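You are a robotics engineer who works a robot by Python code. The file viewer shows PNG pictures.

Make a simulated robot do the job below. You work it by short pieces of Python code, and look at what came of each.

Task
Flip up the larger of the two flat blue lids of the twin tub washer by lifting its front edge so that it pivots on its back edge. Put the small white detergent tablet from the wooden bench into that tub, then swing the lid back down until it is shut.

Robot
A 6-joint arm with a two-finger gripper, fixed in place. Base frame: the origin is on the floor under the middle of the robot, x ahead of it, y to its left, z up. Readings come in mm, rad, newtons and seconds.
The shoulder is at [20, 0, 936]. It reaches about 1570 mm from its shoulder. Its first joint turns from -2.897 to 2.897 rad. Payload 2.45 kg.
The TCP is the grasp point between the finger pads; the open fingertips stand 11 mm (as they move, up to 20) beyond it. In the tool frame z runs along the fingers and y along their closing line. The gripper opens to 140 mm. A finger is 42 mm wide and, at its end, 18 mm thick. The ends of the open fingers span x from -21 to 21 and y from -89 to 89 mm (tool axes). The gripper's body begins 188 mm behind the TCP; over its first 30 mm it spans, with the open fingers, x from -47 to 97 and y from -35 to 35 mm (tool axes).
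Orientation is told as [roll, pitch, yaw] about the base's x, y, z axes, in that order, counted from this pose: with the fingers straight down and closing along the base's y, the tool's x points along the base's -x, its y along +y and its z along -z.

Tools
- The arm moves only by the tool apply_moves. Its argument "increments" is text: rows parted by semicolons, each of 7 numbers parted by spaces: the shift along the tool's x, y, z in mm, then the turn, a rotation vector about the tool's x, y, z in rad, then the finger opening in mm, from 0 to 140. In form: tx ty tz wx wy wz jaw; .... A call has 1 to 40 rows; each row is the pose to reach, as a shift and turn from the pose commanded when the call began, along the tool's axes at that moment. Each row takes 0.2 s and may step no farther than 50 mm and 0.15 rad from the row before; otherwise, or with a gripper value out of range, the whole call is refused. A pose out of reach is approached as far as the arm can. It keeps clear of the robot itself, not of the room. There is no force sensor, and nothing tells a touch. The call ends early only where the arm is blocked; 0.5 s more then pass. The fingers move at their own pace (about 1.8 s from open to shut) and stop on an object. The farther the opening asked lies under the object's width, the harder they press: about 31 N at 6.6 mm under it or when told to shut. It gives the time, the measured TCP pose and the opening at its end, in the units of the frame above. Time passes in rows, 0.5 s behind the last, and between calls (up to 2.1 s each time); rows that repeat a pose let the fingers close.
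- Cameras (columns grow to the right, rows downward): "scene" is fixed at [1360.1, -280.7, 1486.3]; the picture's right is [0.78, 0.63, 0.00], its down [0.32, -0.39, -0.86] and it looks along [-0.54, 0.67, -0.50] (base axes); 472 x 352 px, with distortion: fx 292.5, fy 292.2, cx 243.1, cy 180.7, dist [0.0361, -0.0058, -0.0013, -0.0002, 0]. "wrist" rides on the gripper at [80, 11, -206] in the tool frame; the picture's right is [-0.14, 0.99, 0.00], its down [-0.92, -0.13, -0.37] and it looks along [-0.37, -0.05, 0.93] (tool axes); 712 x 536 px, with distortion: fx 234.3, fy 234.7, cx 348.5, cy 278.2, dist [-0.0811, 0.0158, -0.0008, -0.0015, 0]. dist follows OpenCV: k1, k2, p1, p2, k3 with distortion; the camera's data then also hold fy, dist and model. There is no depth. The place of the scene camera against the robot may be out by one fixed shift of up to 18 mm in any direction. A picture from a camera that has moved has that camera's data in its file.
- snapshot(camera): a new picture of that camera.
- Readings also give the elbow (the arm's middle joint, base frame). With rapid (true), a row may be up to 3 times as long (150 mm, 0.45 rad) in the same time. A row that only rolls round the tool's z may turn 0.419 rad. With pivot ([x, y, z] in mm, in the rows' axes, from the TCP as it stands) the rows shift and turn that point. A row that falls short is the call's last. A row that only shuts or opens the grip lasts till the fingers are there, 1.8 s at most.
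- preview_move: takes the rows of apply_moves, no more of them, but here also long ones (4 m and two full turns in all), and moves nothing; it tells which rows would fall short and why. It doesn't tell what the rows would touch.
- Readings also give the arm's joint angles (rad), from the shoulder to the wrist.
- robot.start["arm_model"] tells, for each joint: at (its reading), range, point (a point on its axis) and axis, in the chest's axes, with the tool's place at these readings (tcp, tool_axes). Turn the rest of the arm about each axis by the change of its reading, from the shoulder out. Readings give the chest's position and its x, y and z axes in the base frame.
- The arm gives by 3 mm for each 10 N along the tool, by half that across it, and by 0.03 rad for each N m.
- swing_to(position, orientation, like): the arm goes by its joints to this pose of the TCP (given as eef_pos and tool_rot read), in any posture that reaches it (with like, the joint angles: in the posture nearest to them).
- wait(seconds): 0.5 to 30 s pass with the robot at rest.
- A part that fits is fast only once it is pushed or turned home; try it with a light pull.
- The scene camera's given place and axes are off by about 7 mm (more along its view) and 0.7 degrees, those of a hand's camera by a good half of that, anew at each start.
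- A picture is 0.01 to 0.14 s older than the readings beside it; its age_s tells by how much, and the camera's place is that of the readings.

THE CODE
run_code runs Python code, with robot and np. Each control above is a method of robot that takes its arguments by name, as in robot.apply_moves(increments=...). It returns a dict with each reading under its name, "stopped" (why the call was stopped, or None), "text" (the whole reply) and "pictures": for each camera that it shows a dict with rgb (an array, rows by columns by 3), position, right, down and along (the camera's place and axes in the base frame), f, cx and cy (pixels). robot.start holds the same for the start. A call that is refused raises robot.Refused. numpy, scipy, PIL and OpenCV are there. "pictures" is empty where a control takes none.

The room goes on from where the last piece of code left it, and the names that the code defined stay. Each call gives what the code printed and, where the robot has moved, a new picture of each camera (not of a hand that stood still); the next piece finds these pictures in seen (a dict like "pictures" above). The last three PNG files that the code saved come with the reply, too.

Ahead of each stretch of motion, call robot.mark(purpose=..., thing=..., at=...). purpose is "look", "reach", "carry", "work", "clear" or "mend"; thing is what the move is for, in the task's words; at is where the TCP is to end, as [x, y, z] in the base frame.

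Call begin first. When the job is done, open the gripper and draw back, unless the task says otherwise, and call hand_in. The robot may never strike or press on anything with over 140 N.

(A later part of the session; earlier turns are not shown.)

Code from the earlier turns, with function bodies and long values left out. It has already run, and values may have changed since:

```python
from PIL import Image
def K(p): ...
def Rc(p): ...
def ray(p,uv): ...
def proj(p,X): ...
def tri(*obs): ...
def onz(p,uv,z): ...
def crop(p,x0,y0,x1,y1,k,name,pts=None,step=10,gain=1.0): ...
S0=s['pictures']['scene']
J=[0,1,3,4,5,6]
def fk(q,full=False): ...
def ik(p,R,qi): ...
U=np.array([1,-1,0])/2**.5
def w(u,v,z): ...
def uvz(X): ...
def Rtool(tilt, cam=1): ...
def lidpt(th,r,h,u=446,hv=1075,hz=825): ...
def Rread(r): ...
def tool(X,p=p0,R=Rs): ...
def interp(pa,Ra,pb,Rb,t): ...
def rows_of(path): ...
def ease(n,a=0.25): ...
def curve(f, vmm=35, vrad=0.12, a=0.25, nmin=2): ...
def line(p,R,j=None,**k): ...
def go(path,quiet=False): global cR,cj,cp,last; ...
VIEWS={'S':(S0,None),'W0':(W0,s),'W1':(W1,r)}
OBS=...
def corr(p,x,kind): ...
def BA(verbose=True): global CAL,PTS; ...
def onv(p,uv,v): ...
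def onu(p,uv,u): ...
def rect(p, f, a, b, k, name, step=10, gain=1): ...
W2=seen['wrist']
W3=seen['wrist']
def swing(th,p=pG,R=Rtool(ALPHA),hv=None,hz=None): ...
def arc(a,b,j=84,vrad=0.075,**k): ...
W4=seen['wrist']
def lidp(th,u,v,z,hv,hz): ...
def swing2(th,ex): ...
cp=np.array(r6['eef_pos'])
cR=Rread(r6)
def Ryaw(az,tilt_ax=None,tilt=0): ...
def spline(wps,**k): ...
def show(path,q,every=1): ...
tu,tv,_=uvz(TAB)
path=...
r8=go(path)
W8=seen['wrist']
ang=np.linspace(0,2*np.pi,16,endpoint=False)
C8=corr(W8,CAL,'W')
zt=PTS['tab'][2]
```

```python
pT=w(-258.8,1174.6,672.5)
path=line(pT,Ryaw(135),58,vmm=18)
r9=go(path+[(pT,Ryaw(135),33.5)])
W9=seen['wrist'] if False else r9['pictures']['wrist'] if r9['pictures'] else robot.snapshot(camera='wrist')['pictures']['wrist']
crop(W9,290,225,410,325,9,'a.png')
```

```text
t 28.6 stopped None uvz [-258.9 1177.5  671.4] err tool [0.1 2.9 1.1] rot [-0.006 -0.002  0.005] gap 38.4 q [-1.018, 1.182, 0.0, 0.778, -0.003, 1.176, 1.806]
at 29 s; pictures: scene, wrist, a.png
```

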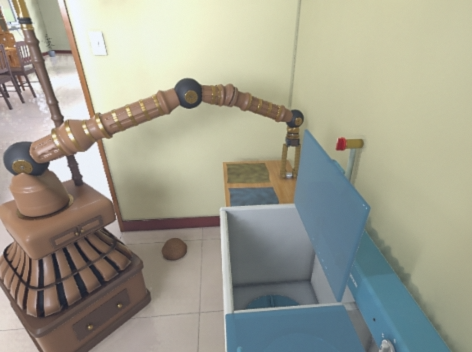

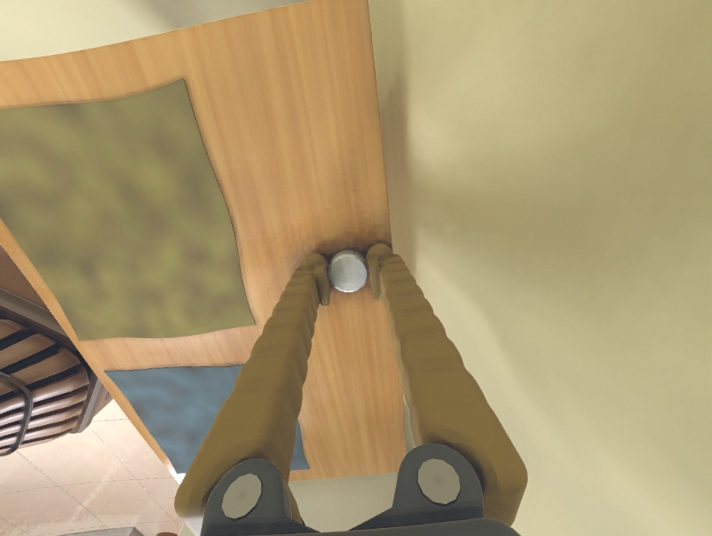

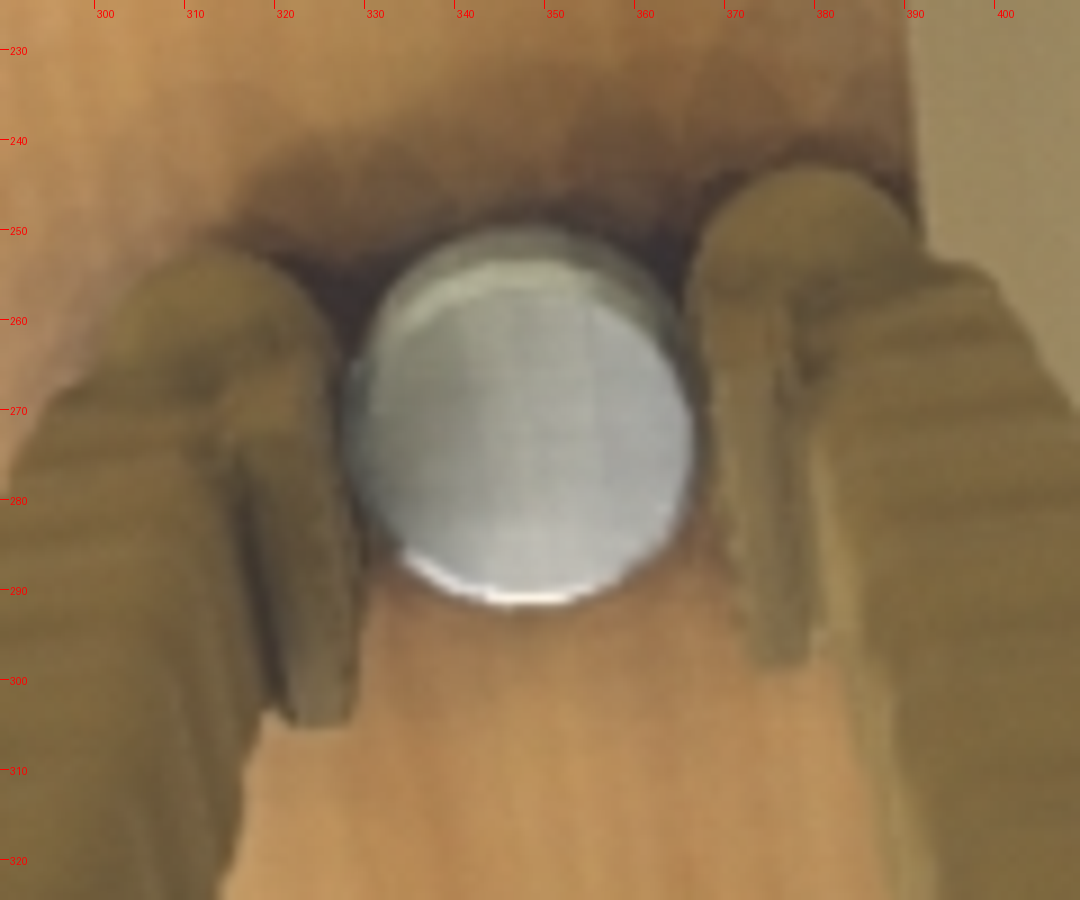

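```python
BOX={'front':((218,983),(778,802),(0,801)),'left':((218,245),(778,1210),(0,801)),'div':((678,702),(778,1210),(0,813)),'lid':((218,689),(1069,1094),(800,1117)),'console':((218,983),(1110,1210),(800,900))}
def dbox(X,b):
    X=np.array([uvz(x) for x in X]);lo=np.array([a[0] for a in b]);hi=np.array([a[1] for a in b])
    return np.linalg.norm(np.maximum(0,np.maximum(lo-X,X-hi)),axis=1)
def clear(p,R,q,j=40):
    _,_,pts=fk(q,True)
    fore=np.linspace(pts[3],pts[4],30);out={}
    body=np.array([p+R@np.array(a) for a in[(x,y,z) for x in(-47,0,50,102) for y in(-38,38) for z in(-170,-200,-235)]])
    fing=np.array([p+R@np.array((x,y*(j/2+28),z)) for x in(-21,21) for y in(-1,1) for z in(20,-50,-120)])
    hand=np.linspace(pts[4],p-188*R[:,2],6)
    for n,b in BOX.items():
        out[n]=(round(dbox(fore,b).min()-42),round(dbox(hand,b).min()-55),round(dbox(body,b).min()),round(dbox(fing,b).min()))
    return out
q=np.array(r9['joint angles'])[J]
for u,v,t in[(540,936,0),(540,936,-5),(376,936,-5),(458,885,-14),(540,1025,8),(458,983,0)]:
    R=Ryaw(135,U,t);p=w(u,v,412);qq,e=ik(p,R,q);print(u,v,t,qq.round(2),round(e,1),uvz(fk(qq,True)[2][4]).round(),clear(p,R,qq))
```

```text
540 936 0 [-0.27  1.23  1.23 -0.    0.69  1.05] 0.0 [540. 936. 732.] {'front': (27, 79, 96, 86), 'left': (205, 240, 193, 274), 'div': (96, 83, 91, 117), 'lid': (107, 94, 180, 281), 'console': (145, 132, 205, 296)}
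540 936 -5 [-0.28  1.26  1.15 -0.06  0.81  1.11] 0.0 [540. 964. 731.] {'front': (41, 95, 111, 84), 'left': (200, 240, 193, 274), 'div': (96, 83, 91, 117), 'lid': (84, 71, 174, 283), 'console': (120, 107, 195, 296)}
376 936 -5 [-0.42  1.18  1.36 -0.05  0.68  1.25] 0.0 [376. 964. 731.] {'front': (57, 95, 111, 84), 'left': (69, 76, 29, 110), 'div': (260, 247, 255, 281), 'lid': (84, 71, 174, 283), 'console': (120, 107, 195, 296)}
458 885 -14 [-0.35  1.22  1.27 -0.13  0.88  1.23] 0.0 [458. 962. 723.] {'front': (45, 73, 87, 32), 'left': (136, 158, 111, 192), 'div': (178, 165, 173, 199), 'lid': (90, 77, 192, 303), 'console': (125, 112, 214, 320)}
540 1025 8 [-0.29  1.28  1.1   0.11  0.65  0.99] 0.0 [540. 980. 729.] {'front': (48, 123, 153, 159), 'left': (196, 240, 193, 274), 'div': (96, 83, 91, 117), 'lid': (72, 59, 155, 263), 'console': (106, 93, 170, 268)}
458 983 0 [-0.36  1.23  1.21 -0.    0.7   1.14] 0.0 [458. 983. 732.] {'front': (60, 126, 143, 133), 'left': (136, 158, 111, 192), 'div': (178, 165, 173, 199), 'lid': (68, 55, 160, 271), 'console': (102, 89, 177, 279)}
at 29 s; pictures: none, as the robot has not moved
```

```python
pD=w(386,940,411);RD=Ryaw(135,U,-2)
robot.mark(purpose='carry',thing='small white detergent tablet, into the larger tub',at=[float(x) for x in pD])
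path=spline([(w(-257,1172,700),Ryaw(135),33.5),(w(-230,1150,755),Ryaw(135),33.5)],vmm=28)
r10=go(path)
```

```text
t 30.1 stopped None uvz [-231.  1152.2  754.2] err tool [1.  2.2 0.8] rot [0.001 0.    0.004] gap 38.4 q [-0.997, 1.065, 0.0, 0.885, 0.0, 1.19, 1.785]
at 30 s; pictures: scene, wrist
```

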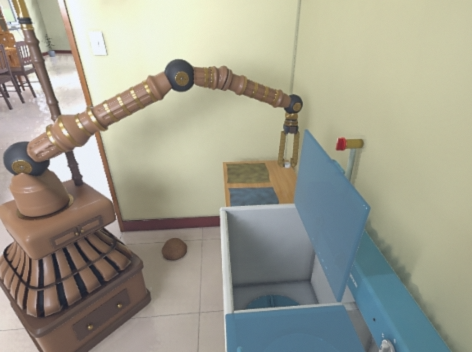

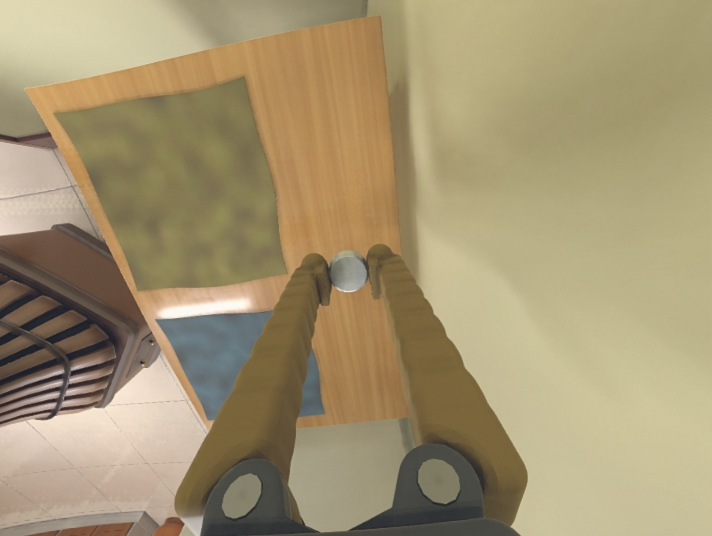

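```python
path=spline([(w(-60,1030,850),Ryaw(135),33.5),(w(170,950,885),Ryaw(135),33.5),(w(310,938,875),Ryaw(135),33.5),(w(380,938,780),Ryaw(135,U,-1),33.5),(w(386,939,530),RD,33.5)],vmm=42,a=0.18)
q=np.array(r10['joint angles'])[J];mn=1e9
for p,R,j in path:
    q,e=ik(p,R,q);c=clear(p,R,q);m=min(min(v) for v in c.values());mn=min(mn,m)
print(len(path),'min clearance',mn)
assert mn>28 and len(path)<=40
print(robot.preview_move(increments=rows_of(path))['text'])
r11=go(path)
```

```text
34 min clearance 39
every row is in reach
t 37.4 stopped None uvz [384.4 940.3 528.6] err tool [1.6 1.4 1.4] rot [-0.005  0.001  0.005] gap 38.4 q [-0.408, 1.038, 0.0, 1.433, -0.016, 0.698, 1.21]
at 37 s; pictures: scene, wrist
```

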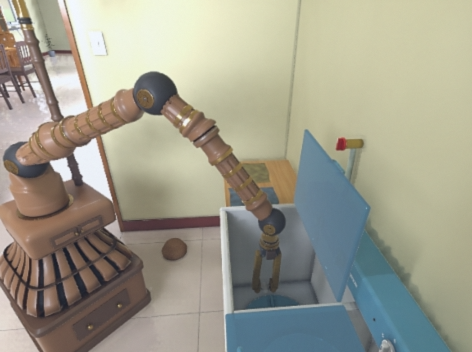

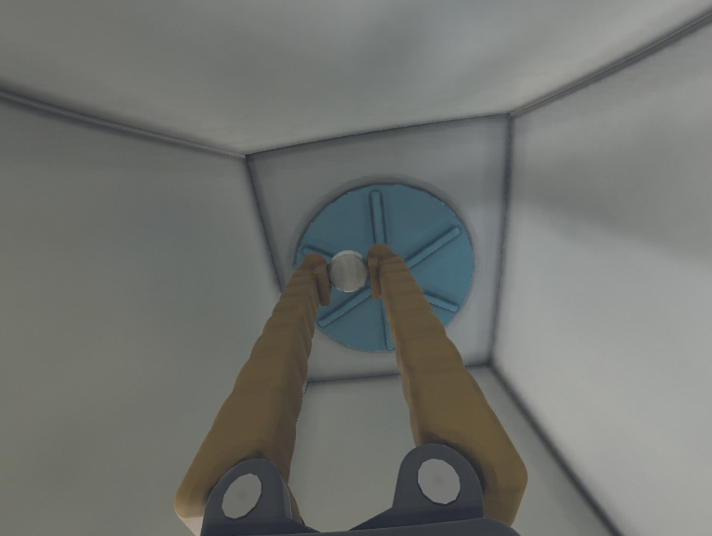

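```python
W11=seen['wrist'];C11=corr(W11,CAL,'W');C4=corr(W4,CAL,'W');CS=corr(S0,CAL,'S')
crop(W11,280,170,490,365,5,'a.png',proj(C11,[PTS['ribL'],w(386,940,380),w(458,983,388)]),gain=1.6)
for a,b,c in[((376,192.5),(333,372),(270.2,294.8)),((458.5,229.5),(348.5,335),None),((457,308),(386,331),None),((305,249),(355,407.5),None),((320,324),(398.5,402),None)]:
    X,e=tri((C11,a),(C4,b),*([(CS,c)] if c else []));print(uvz(X),e)
X,e=tri((C11,(510,114)),(CS,(310,280)));print('floor corner',uvz(X),e)
```

```text
[321.313 982.94  385.585] [2.7, 3.4, 1.2]
[ 386.977 1099.008  397.847] [1.2, 1.2]
[ 523.369 1102.362  386.485] [0.7, 0.7]
[387.911 864.997 378.214] [2.1, 2.1]
[524.129 864.824 384.654] [0.5, 0.5]
floor corner [ 240.552 1186.859  366.057] [2.4, 2.4]
at 37 s; pictures: a.png
```

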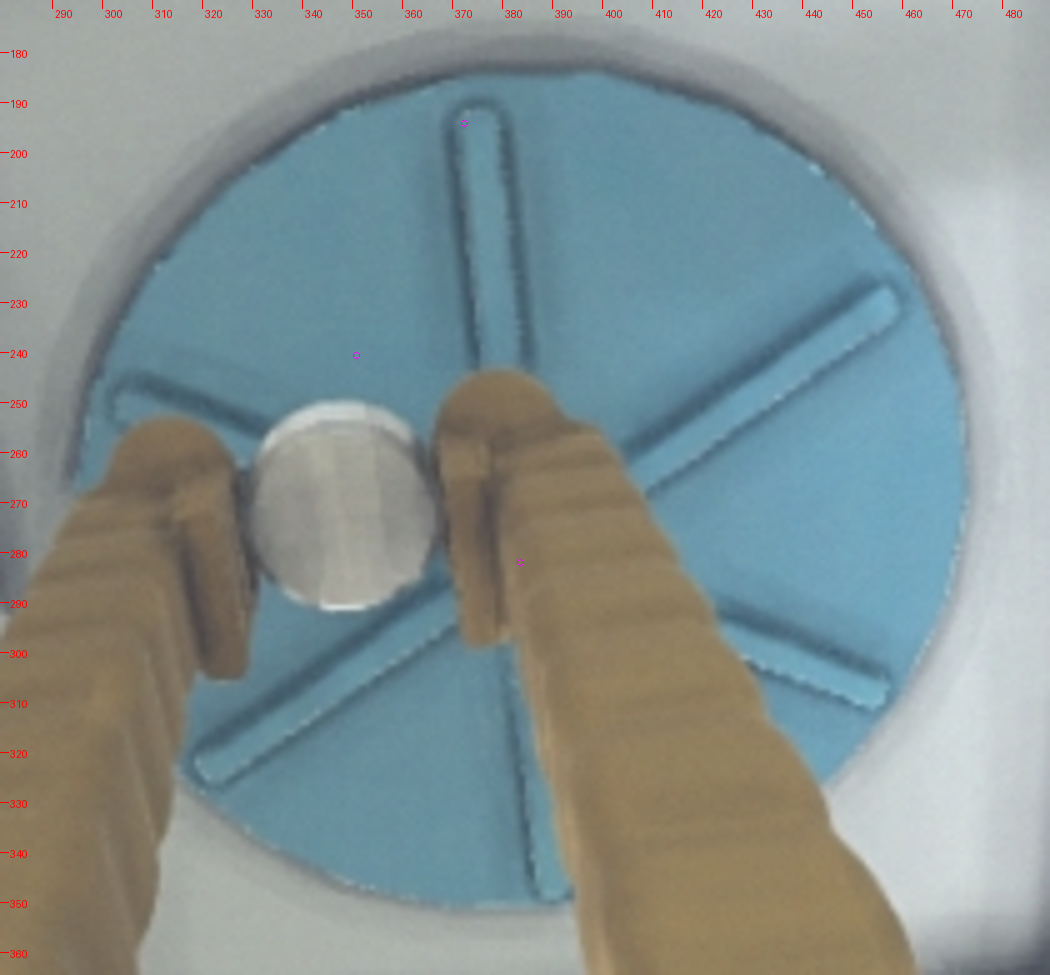

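```python
pD=w(384,939,413.5)
path=line(pD,RD,vmm=25)
r12=go(path)
robot.mark(purpose='clear',thing='small white detergent tablet',at=[float(x) for x in w(400,935,900)])
if not r12['stopped']:
    r12=go([(pD,RD,58)])
```

```text
t 39.0 stopped None uvz [383.3 940.3 413.2] err tool [0.7 1.3 0.3] rot [-0.005  0.001  0.005] gap 38.4 q [-0.41, 1.171, 0.0, 1.388, -0.017, 0.613, 1.213]
t 39.9 stopped None uvz [383.3 940.3 412.8] err tool [0.7 1.3 0.7] rot [-0.005  0.001  0.005] gap 58.2 q [-0.41, 1.171, 0.0, 1.386, -0.017, 0.613, 1.213]
at 40 s; pictures: scene, wrist
```

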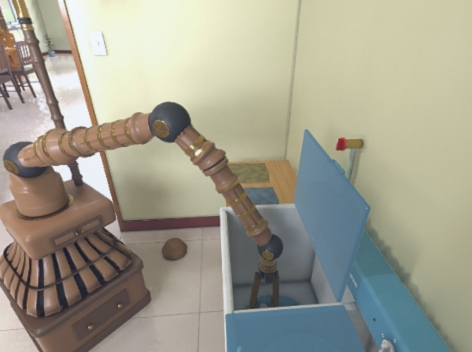

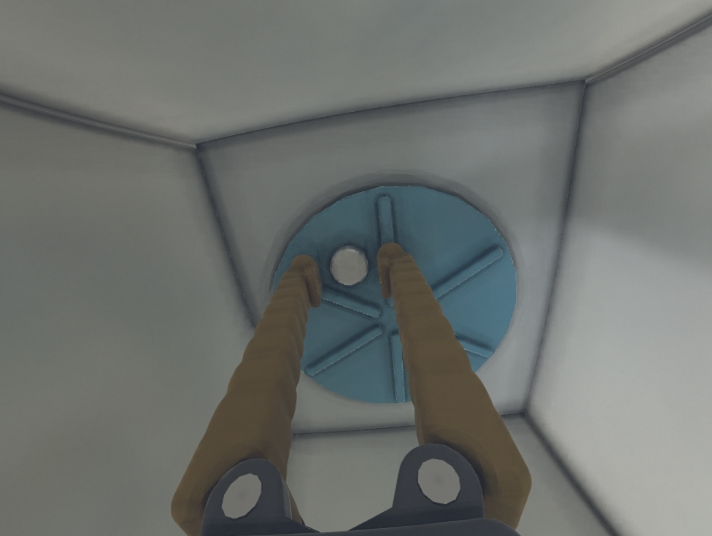

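```python
pO,RO=swing(92)
pre2=pO-RO[:,2]*0+w(0,-3,78)
path=spline([(w(388,938,600),Ryaw(135,U,-1),70),(w(405,935,830),Ryaw(122,U,1),90),(w(435,965,1060),Ryaw(75,U,8),108),(w(450,1040,1172),Ryaw(50,U,13),118),(w(452.7,1098,1178),Rtool(14),120),(w(452.7,1114,1150),Rtool(13),120)],vmm=48,vrad=0.13,a=0.16)
q=np.array(r12['joint angles'])[J];mn=1e9
for i,(p,R,j) in enumerate(path):
    q,e=ik(p,R,q);c=clear(p,R,q,j);m=min(min(v) for v in c.values());mn=min(mn,m);print(i,uvz(p).round(),q.round(2),round(e,1),m,c['lid'])
print(len(path),'min clearance',mn,uvz(pO))
print(robot.preview_move(increments=rows_of(path))['text'])
```

```text
0 [384. 939. 417.] [-0.41  1.16  1.39 -0.02  0.62  1.21] 0.0 37 (93, 80, 172, 274)
1 [384. 939. 426.] [-0.41  1.15  1.4  -0.02  0.62  1.21] 0.0 37 (89, 76, 163, 265)
2 [384. 939. 443.] [-0.41  1.13  1.41 -0.02  0.63  1.21] 0.0 37 (83, 70, 150, 249)
3 [384. 939. 465.] [-0.41  1.11  1.42 -0.02  0.65  1.21] 0.0 37 (79, 66, 132, 227)
4 [385. 939. 495.] [-0.41  1.07  1.43 -0.02  0.66  1.21] 0.0 38 (79, 66, 112, 199)
5 [386. 939. 528.] [-0.41  1.04  1.44 -0.01  0.69  1.2 ] 0.0 39 (80, 67, 95, 168)
6 [387. 938. 561.] [-0.4   1.    1.45 -0.01  0.71  1.2 ] 0.0 40 (82, 69, 88, 138)
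7 [388. 938. 594.] [-0.4   0.96  1.46 -0.01  0.74  1.2 ] 0.0 41 (83, 70, 89, 109)
8 [389. 938. 627.] [-0.4   0.93  1.46 -0.01  0.77  1.2 ] 0.0 42 (85, 72, 89, 85)
9 [391. 937. 661.] [-0.4   0.9   1.46 -0.01  0.8   1.21] 0.0 53 (87, 74, 89, 68)
10 [393. 937. 694.] [-0.4   0.86  1.46 -0.    0.83  1.23] 0.0 64 (89, 76, 88, 64)
11 [396. 936. 728.] [-0.39  0.83  1.45 -0.    0.86  1.26] 0.0 63 (91, 78, 86, 63)
12 [399. 936. 761.] [-0.39  0.8   1.44  0.    0.89  1.3 ] 0.0 62 (93, 79, 84, 62)
13 [402. 935. 794.] [-0.39  0.78  1.43  0.    0.93  1.34] 0.0 59 (95, 81, 81, 60)
14 [405. 935. 826.] [-0.38  0.75  1.41  0.01  0.96  1.38] 0.0 58 (100, 82, 77, 58)
15 [408. 935. 858.] [-0.38  0.73  1.4   0.01  0.99  1.44] 0.0 56 (112, 83, 73, 56)
16 [412. 937. 889.] [-0.37  0.71  1.38  0.02  1.03  1.52] 0.0 53 (129, 84, 66, 53)
17 [416. 940. 921.] [-0.37  0.69  1.35  0.03  1.06  1.62] 0.0 50 (149, 84, 57, 50)
18 [420. 944. 952.] [-0.36  0.67  1.32  0.04  1.08  1.73] 0.0 48 (171, 85, 50, 48)
19 [424. 949. 982.] [-0.36  0.66  1.29  0.05  1.11  1.85] 0.0 46 (195, 92, 59, 46)
20 [ 428.  954. 1012.] [-0.36  0.65  1.26  0.05  1.14  1.98] 0.0 44 (219, 103, 82, 44)
21 [ 433.  961. 1042.] [-0.35  0.64  1.22  0.06  1.17  2.09] 0.0 43 (243, 118, 110, 43)
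22 [ 436.  968. 1071.] [-0.35  0.64  1.17  0.07  1.2   2.2 ] 0.0 42 (267, 135, 140, 42)
23 [ 441.  982. 1105.] [-0.35  0.64  1.1   0.08  1.25  2.32] 0.0 35 (293, 156, 173, 35)
24 [ 445. 1000. 1138.] [-0.35  0.66  1.01  0.09  1.3   2.44] 0.0 26 (318, 176, 204, 26)
25 [ 448. 1023. 1163.] [-0.35  0.69  0.91  0.09  1.35  2.55] 0.0 35 (335, 191, 225, 35)
26 [ 451. 1048. 1174.] [-0.36  0.74  0.8   0.1   1.39  2.64] 0.0 41 (338, 193, 230, 41)
27 [ 452. 1080. 1177.] [-0.37  0.81  0.66  0.1   1.45  2.71] 0.0 36 (335, 190, 227, 36)
28 [ 453. 1100. 1178.] [-0.38  0.87  0.54  0.1   1.51  2.74] 0.0 36 (332, 188, 221, 36)
29 [ 453. 1109. 1166.] [-0.38  0.89  0.51  0.09  1.52  2.74] 0.0 24 (318, 176, 208, 24)
30 [ 453. 1113. 1154.] [-0.38  0.91  0.5   0.09  1.52  2.74] 0.0 13 (306, 165, 196, 13)
31 [ 453. 1114. 1150.] [-0.38  0.91  0.5   0.09  1.52  2.74] 0.0 10 (302, 161, 192, 10)
32 min clearance 10 [ 452.7   1115.432 1079.806]
every row is in reach
at 40 s; pictures: scene, wrist
```

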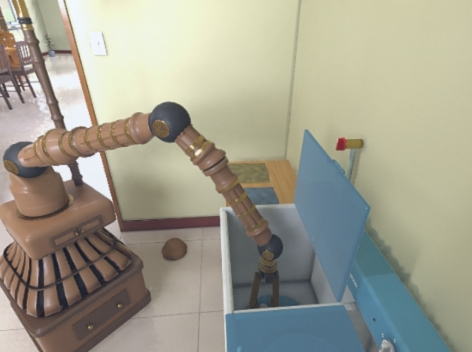

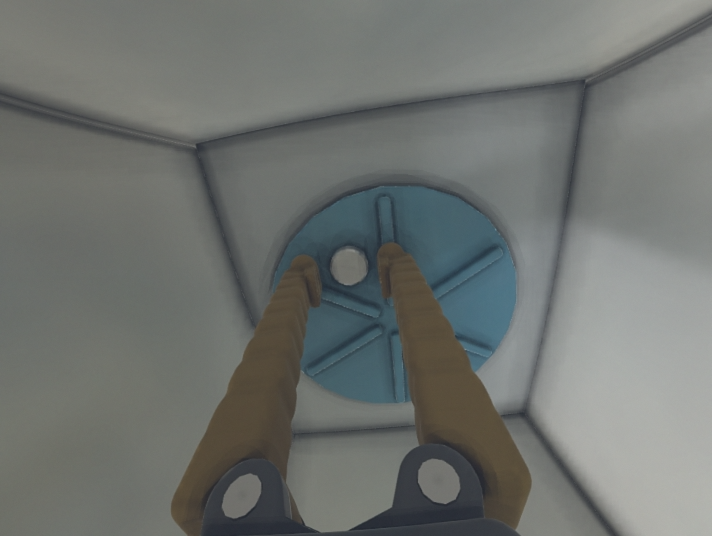

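```python
path=spline([(w(388,938,600),Ryaw(135,U,-1),70),(w(405,932,830),Ryaw(122,U,1),90),(w(435,952,1065),Ryaw(75,U,8),108),(w(450,1032,1180),Ryaw(50,U,13),118),(w(452.7,1098,1182),Rtool(14),120),(w(452.7,1116,1154),Rtool(13),120)],vmm=48,vrad=0.13,a=0.16)
print(len(path),robot.preview_move(increments=rows_of(path))['text'])
robot.mark(purpose='reach',thing='handle of the larger blue lid',at=[float(x) for x in pO])
r13=go(path)
```

```text
33 every row is in reach
t 47.2 stopped None uvz [ 452.2 1116.5 1151.6] err tool [-0.1 -0.5  2.4] rot [0.001 0.004 0.005] gap 119.2 q [-0.382, 0.915, 0.0, 0.49, 0.093, 1.524, 2.749]
at 47 s; pictures: scene, wrist
```

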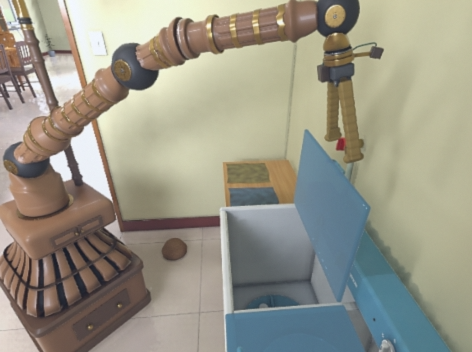

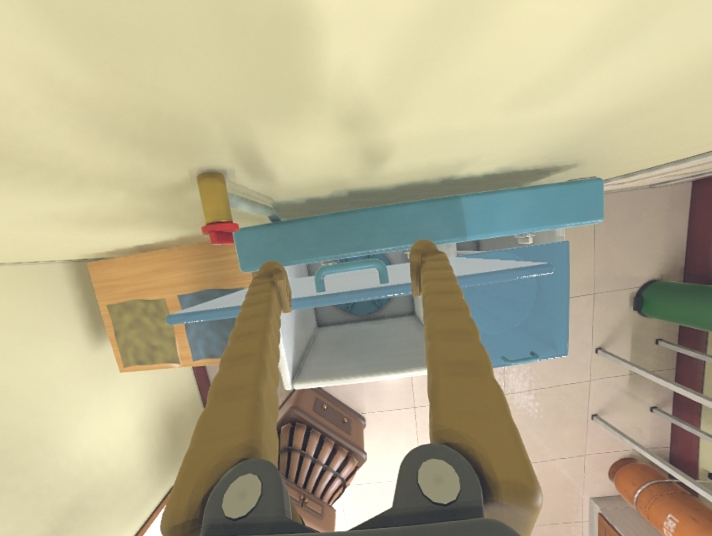

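```python
W13=seen['wrist'];C13=corr(W13,CAL,'W')
crop(W13,280,235,430,320,8,'a.png',proj(C13,[lidp(t,u,805,812.8,1082.3,813) for u in(412.6,492.7) for t in(90,92,94)]))
crop(seen['scene'],235,275,325,320,10,'b.png')
# where the posts sat in the first grip, for comparison
C3=corr(W3,CAL,'W');C2=corr(W2,CAL,'W')
print(proj(C3,[w(u,805,812.8) for u in(412.6,492.7)]),proj(C2,[w(u,805,812.8) for u in(412.6,492.7)]))
```

```text
[[310.015 306.339]
 [394.869 295.329]] [[320.563 298.105]
 [384.478 289.515]]
at 47 s; pictures: a.png, b.png
```

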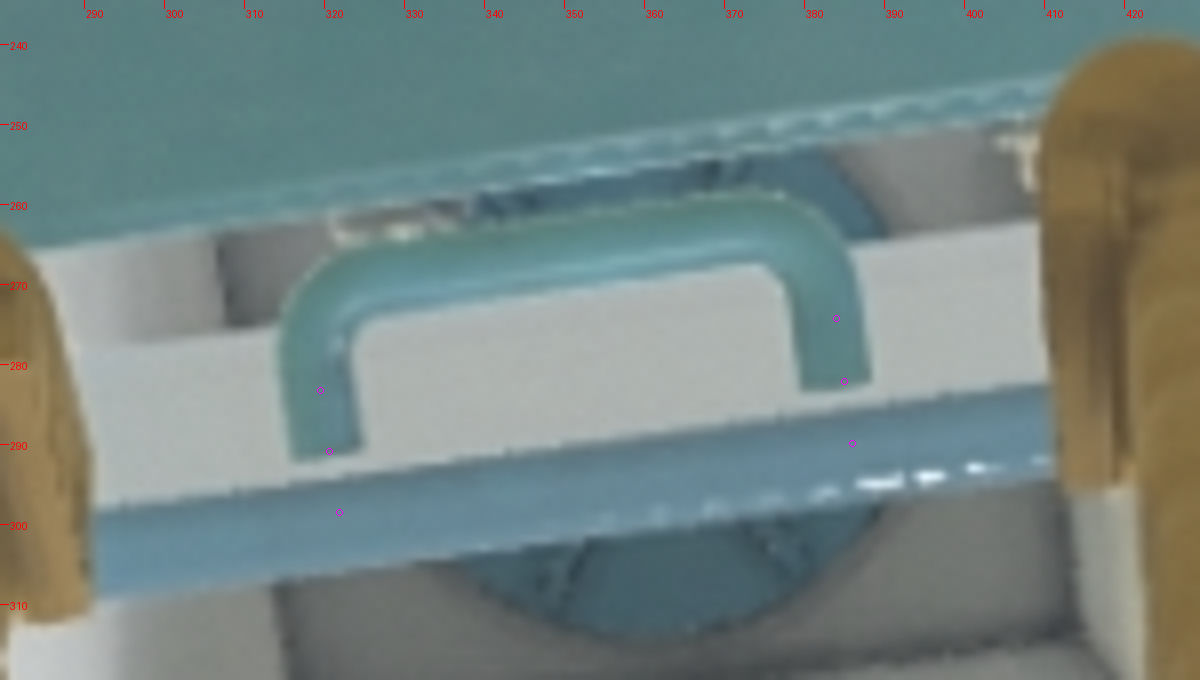

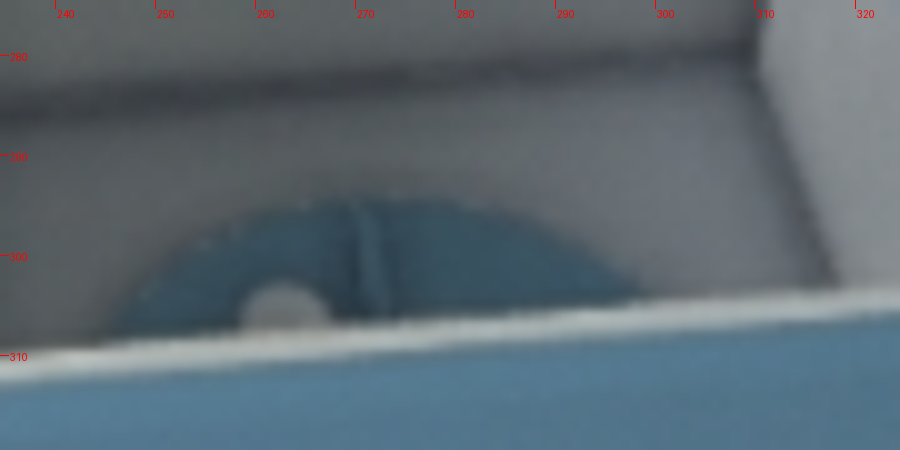

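```python
pReal0=w(451.6,814.0,837.4);OFF=w(0.6,-0.6,1.8)
def swc(th):
    p,R=swing(th,pReal0);return p+OFF,R
pO,RO=swc(92);print(uvz(pO))
path=line(pO,RO,116,vmm=18)
r14=go(path+[(pO,RO,84)])
W14=r14['pictures']['wrist'] if r14['pictures'] else robot.snapshot(camera='wrist')['pictures']['wrist']
crop(W14,265,230,440,335,7,'a.png')
```

```text
[ 452.2   1115.449 1082.085]
t 49.8 stopped None uvz [ 450.9 1115.9 1081.7] err tool [ 0.4 -1.3  0.5] rot [0.003 0.002 0.005] gap 94.5 q [-0.387, 0.922, 0.0, 0.599, 0.072, 1.457, 2.745]
at 50 s; pictures: scene, wrist, a.png
```

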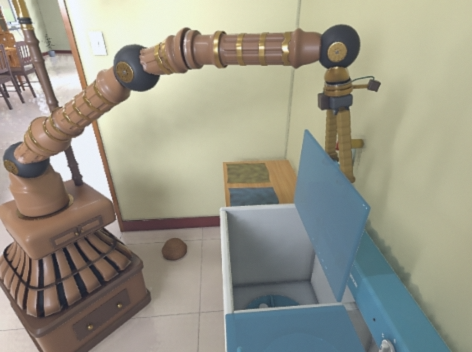

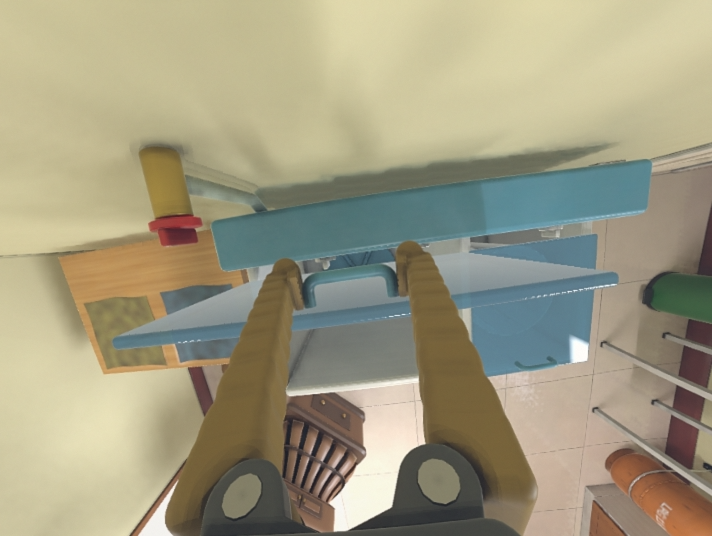

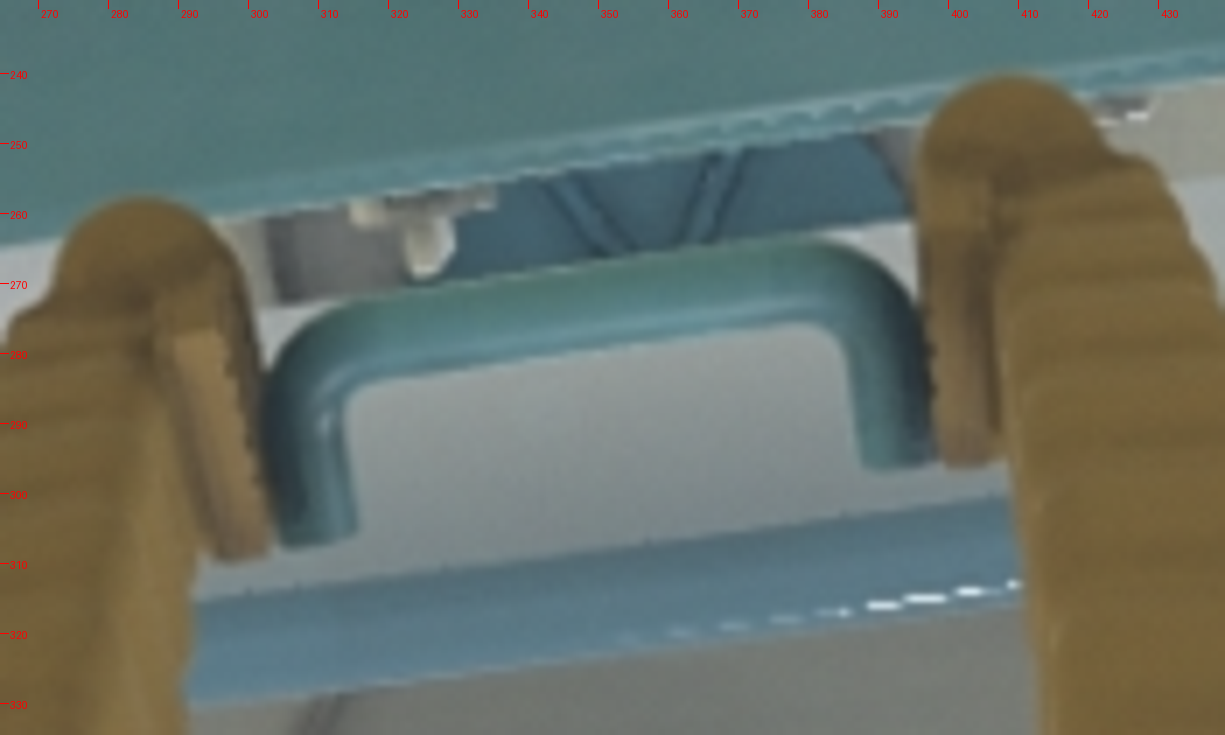

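```python
robot.mark(purpose='work',thing='larger blue lid: swing it down until shut',at=[float(x) for x in pReal0])
path=curve(lambda t:(*swc(92+(-0.2-92)*t),84),vrad=0.075,a=0.27);print(len(path))
print(robot.preview_move(increments=rows_of(path))['text'])
r15=go(path)
```

```text
30
every row is in reach
t 56.1 stopped None uvz [451.3 807.3 838.6] err tool [ 1.6 -0.9 -5.8] rot [-0.003 -0.011 -0.008] gap 93.1 q [-0.045, 0.918, 0.0, 2.197, 2.409, 1.751, 0.012]
at 56 s; pictures: scene, wrist
```

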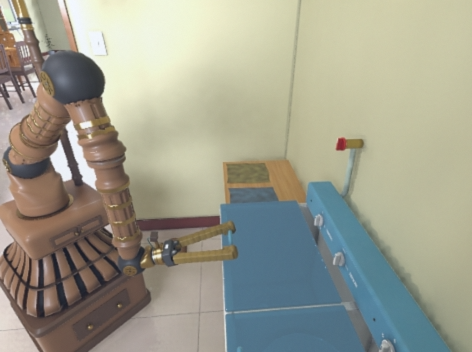

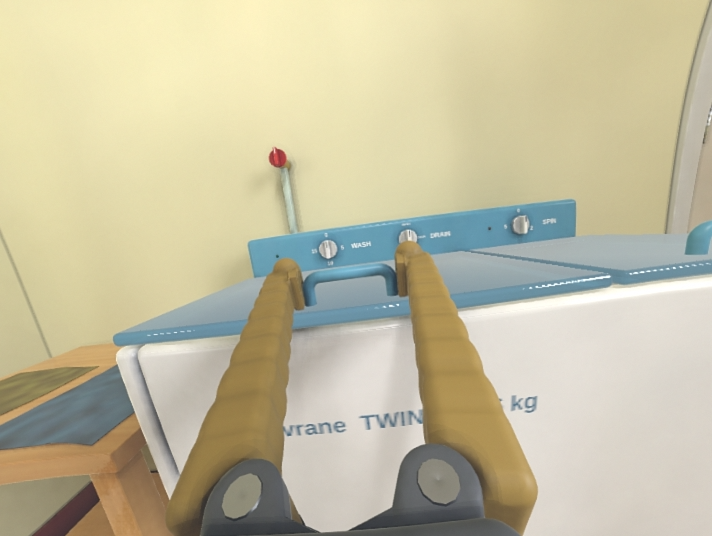

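```python
W15=seen['wrist'];C15=corr(W15,CAL,'W');C3=corr(W3,CAL,'W')
rect(C3,lambda a,b:w(a,779.5,b),(600,760),(785,830),7,'a.png')
rect(C15,lambda a,b:w(a,779.5,b),(600,760),(785,830),7,'b.png')
A=np.array(Image.open('a.png'));B=np.array(Image.open('b.png'))
rect(C3,lambda a,b:w(a,779.5,b),(200,360),(785,830),7,'a.png')
rect(C15,lambda a,b:w(a,779.5,b),(200,360),(785,830),7,'b.png')
A2=np.array(Image.open('a.png'));B2=np.array(Image.open('b.png'))
Image.fromarray(np.vstack([A,B])).save('a.png');Image.fromarray(np.vstack([A2,B2])).save('b.png')
crop(W15,265,230,440,335,7,'c.png')
```

```text
at 56 s; pictures: a.png, b.png, c.png
```

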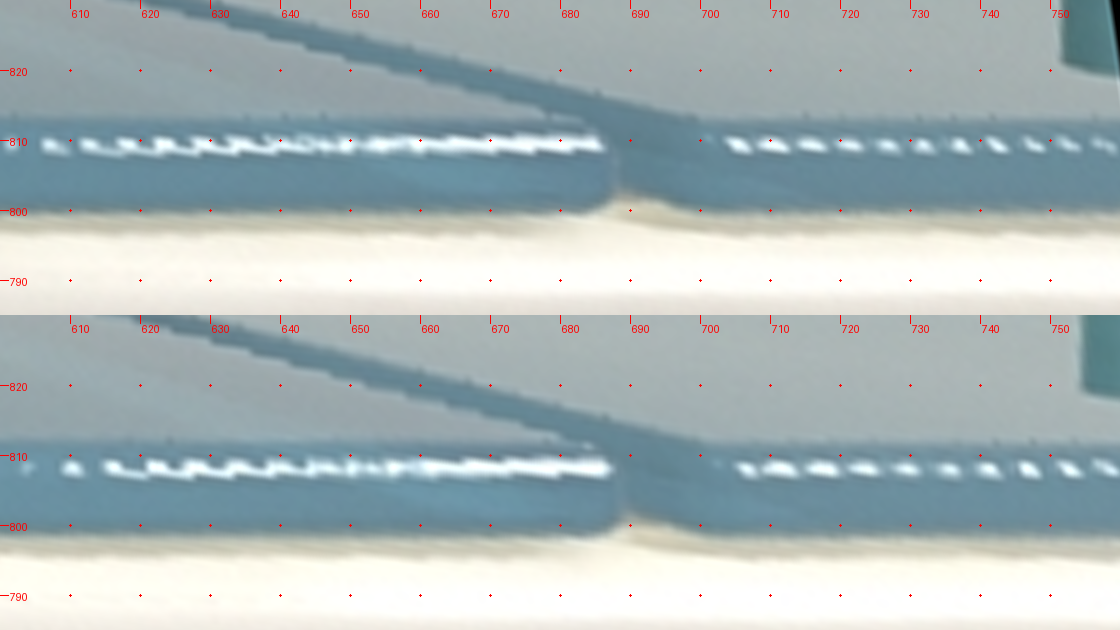

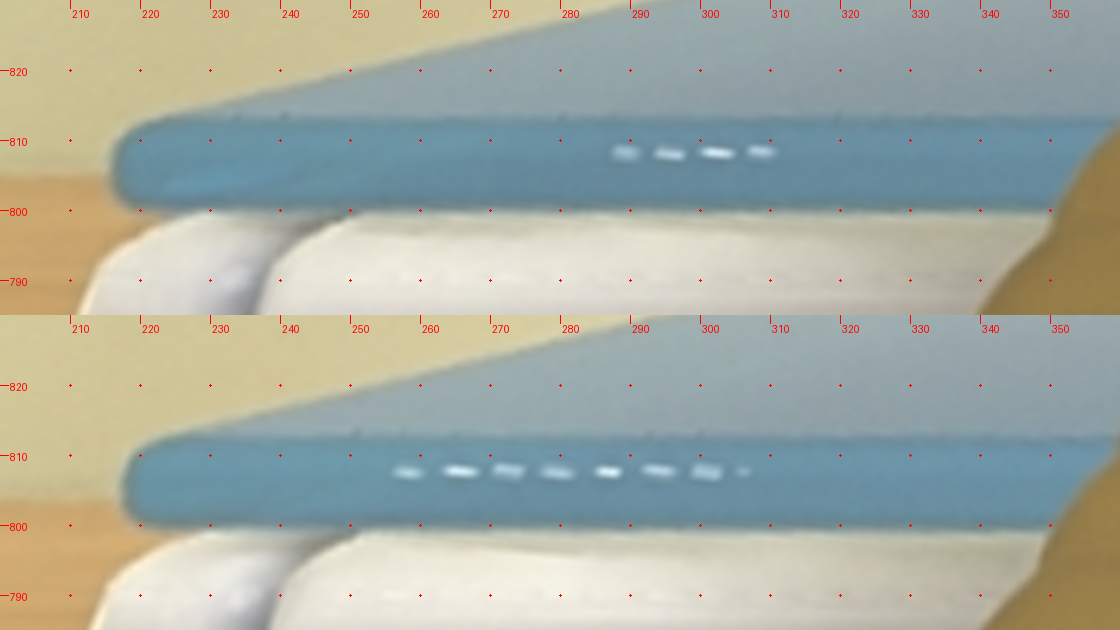

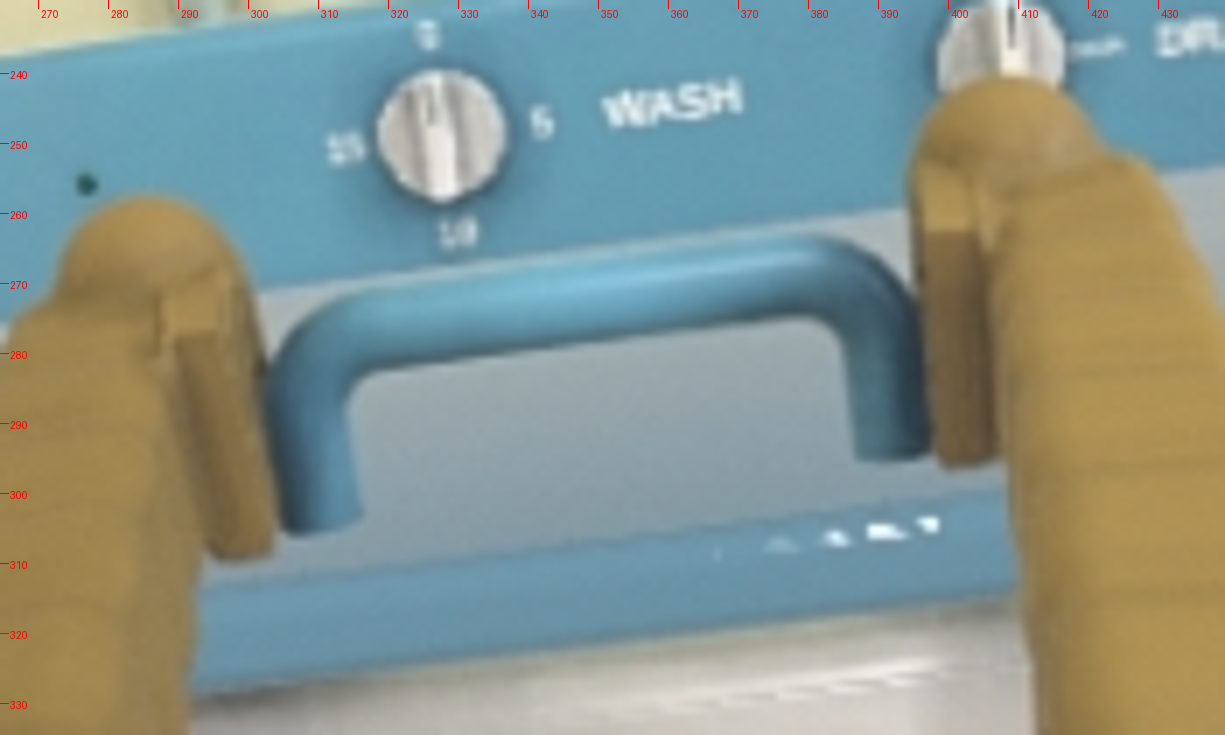

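```python
pE=w(448,690,915)
robot.mark(purpose='clear',thing='larger blue lid',at=[float(x) for x in pE])
c0,R0c=cp.copy(),cR.copy()
cj=118
rest=spline([(w(452,775,850),Rtool(99),132),(pE,Rtool(88),140)],vmm=30)
cj=84
path=[(c0,R0c,118)]+rest
print(len(path),robot.preview_move(increments=rows_of(path))['text'])
r16=go(path)
```

```text
8 every row is in reach
t 58.8 stopped None uvz [447.7 690.8 912.9] err tool [-2.1 -0.3  0.8] rot [-0.004  0.001 -0.003] gap 137.8 q [0.096, 0.646, 0.0, 2.398, 2.258, 1.477, 0.073]
at 59 s; pictures: scene, wrist
```

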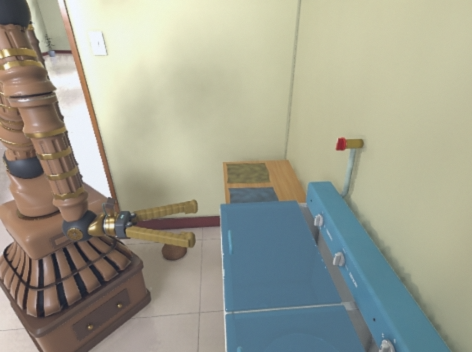

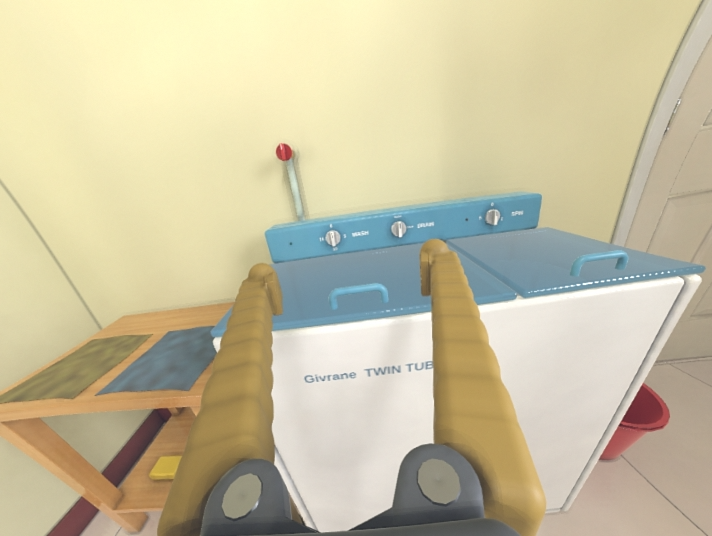

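```python
Sf=seen['scene']['rgb'].astype(float);Si=S0['rgb'].astype(float)
Sf*=Si[120:,215:].mean((0,1))/Sf[120:,215:].mean((0,1))
D=np.abs(Sf-Si).max(2)
im=np.hstack([Si[120:,205:440],Sf[120:,205:440].clip(0,255),np.repeat((D[120:,205:440]*4).clip(0,255)[...,None],3,2)]).astype(np.uint8)
Image.fromarray(im).resize((im.shape[1]*2,im.shape[0]*2),Image.LANCZOS).save('a.png')
rect(corr(seen['wrist'],CAL,'W'),lambda a,b:w(a,779.5,b),(600,760),(785,830),7,'b.png')
```

```text
at 59 s; pictures: a.png, b.png
```

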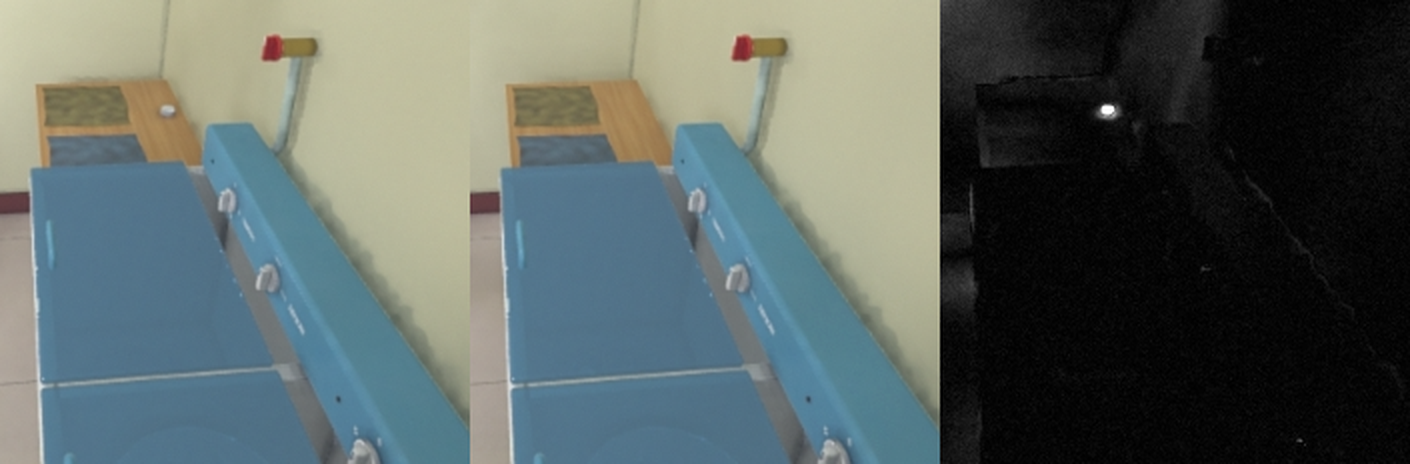

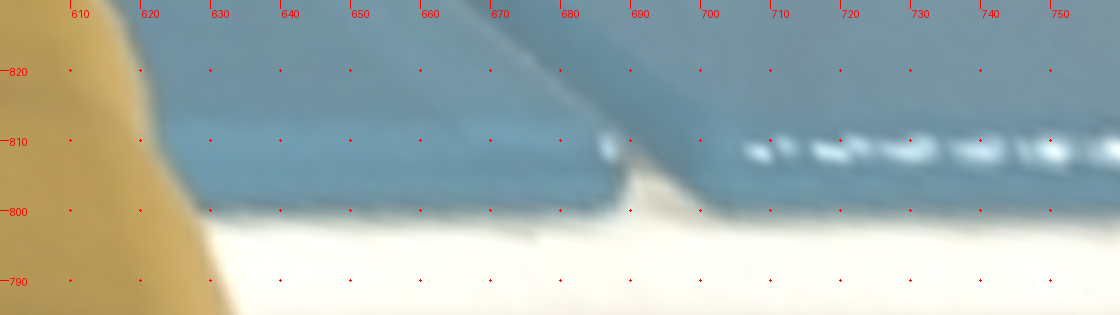

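Request:
hand_in()

```text
Handed in.
```

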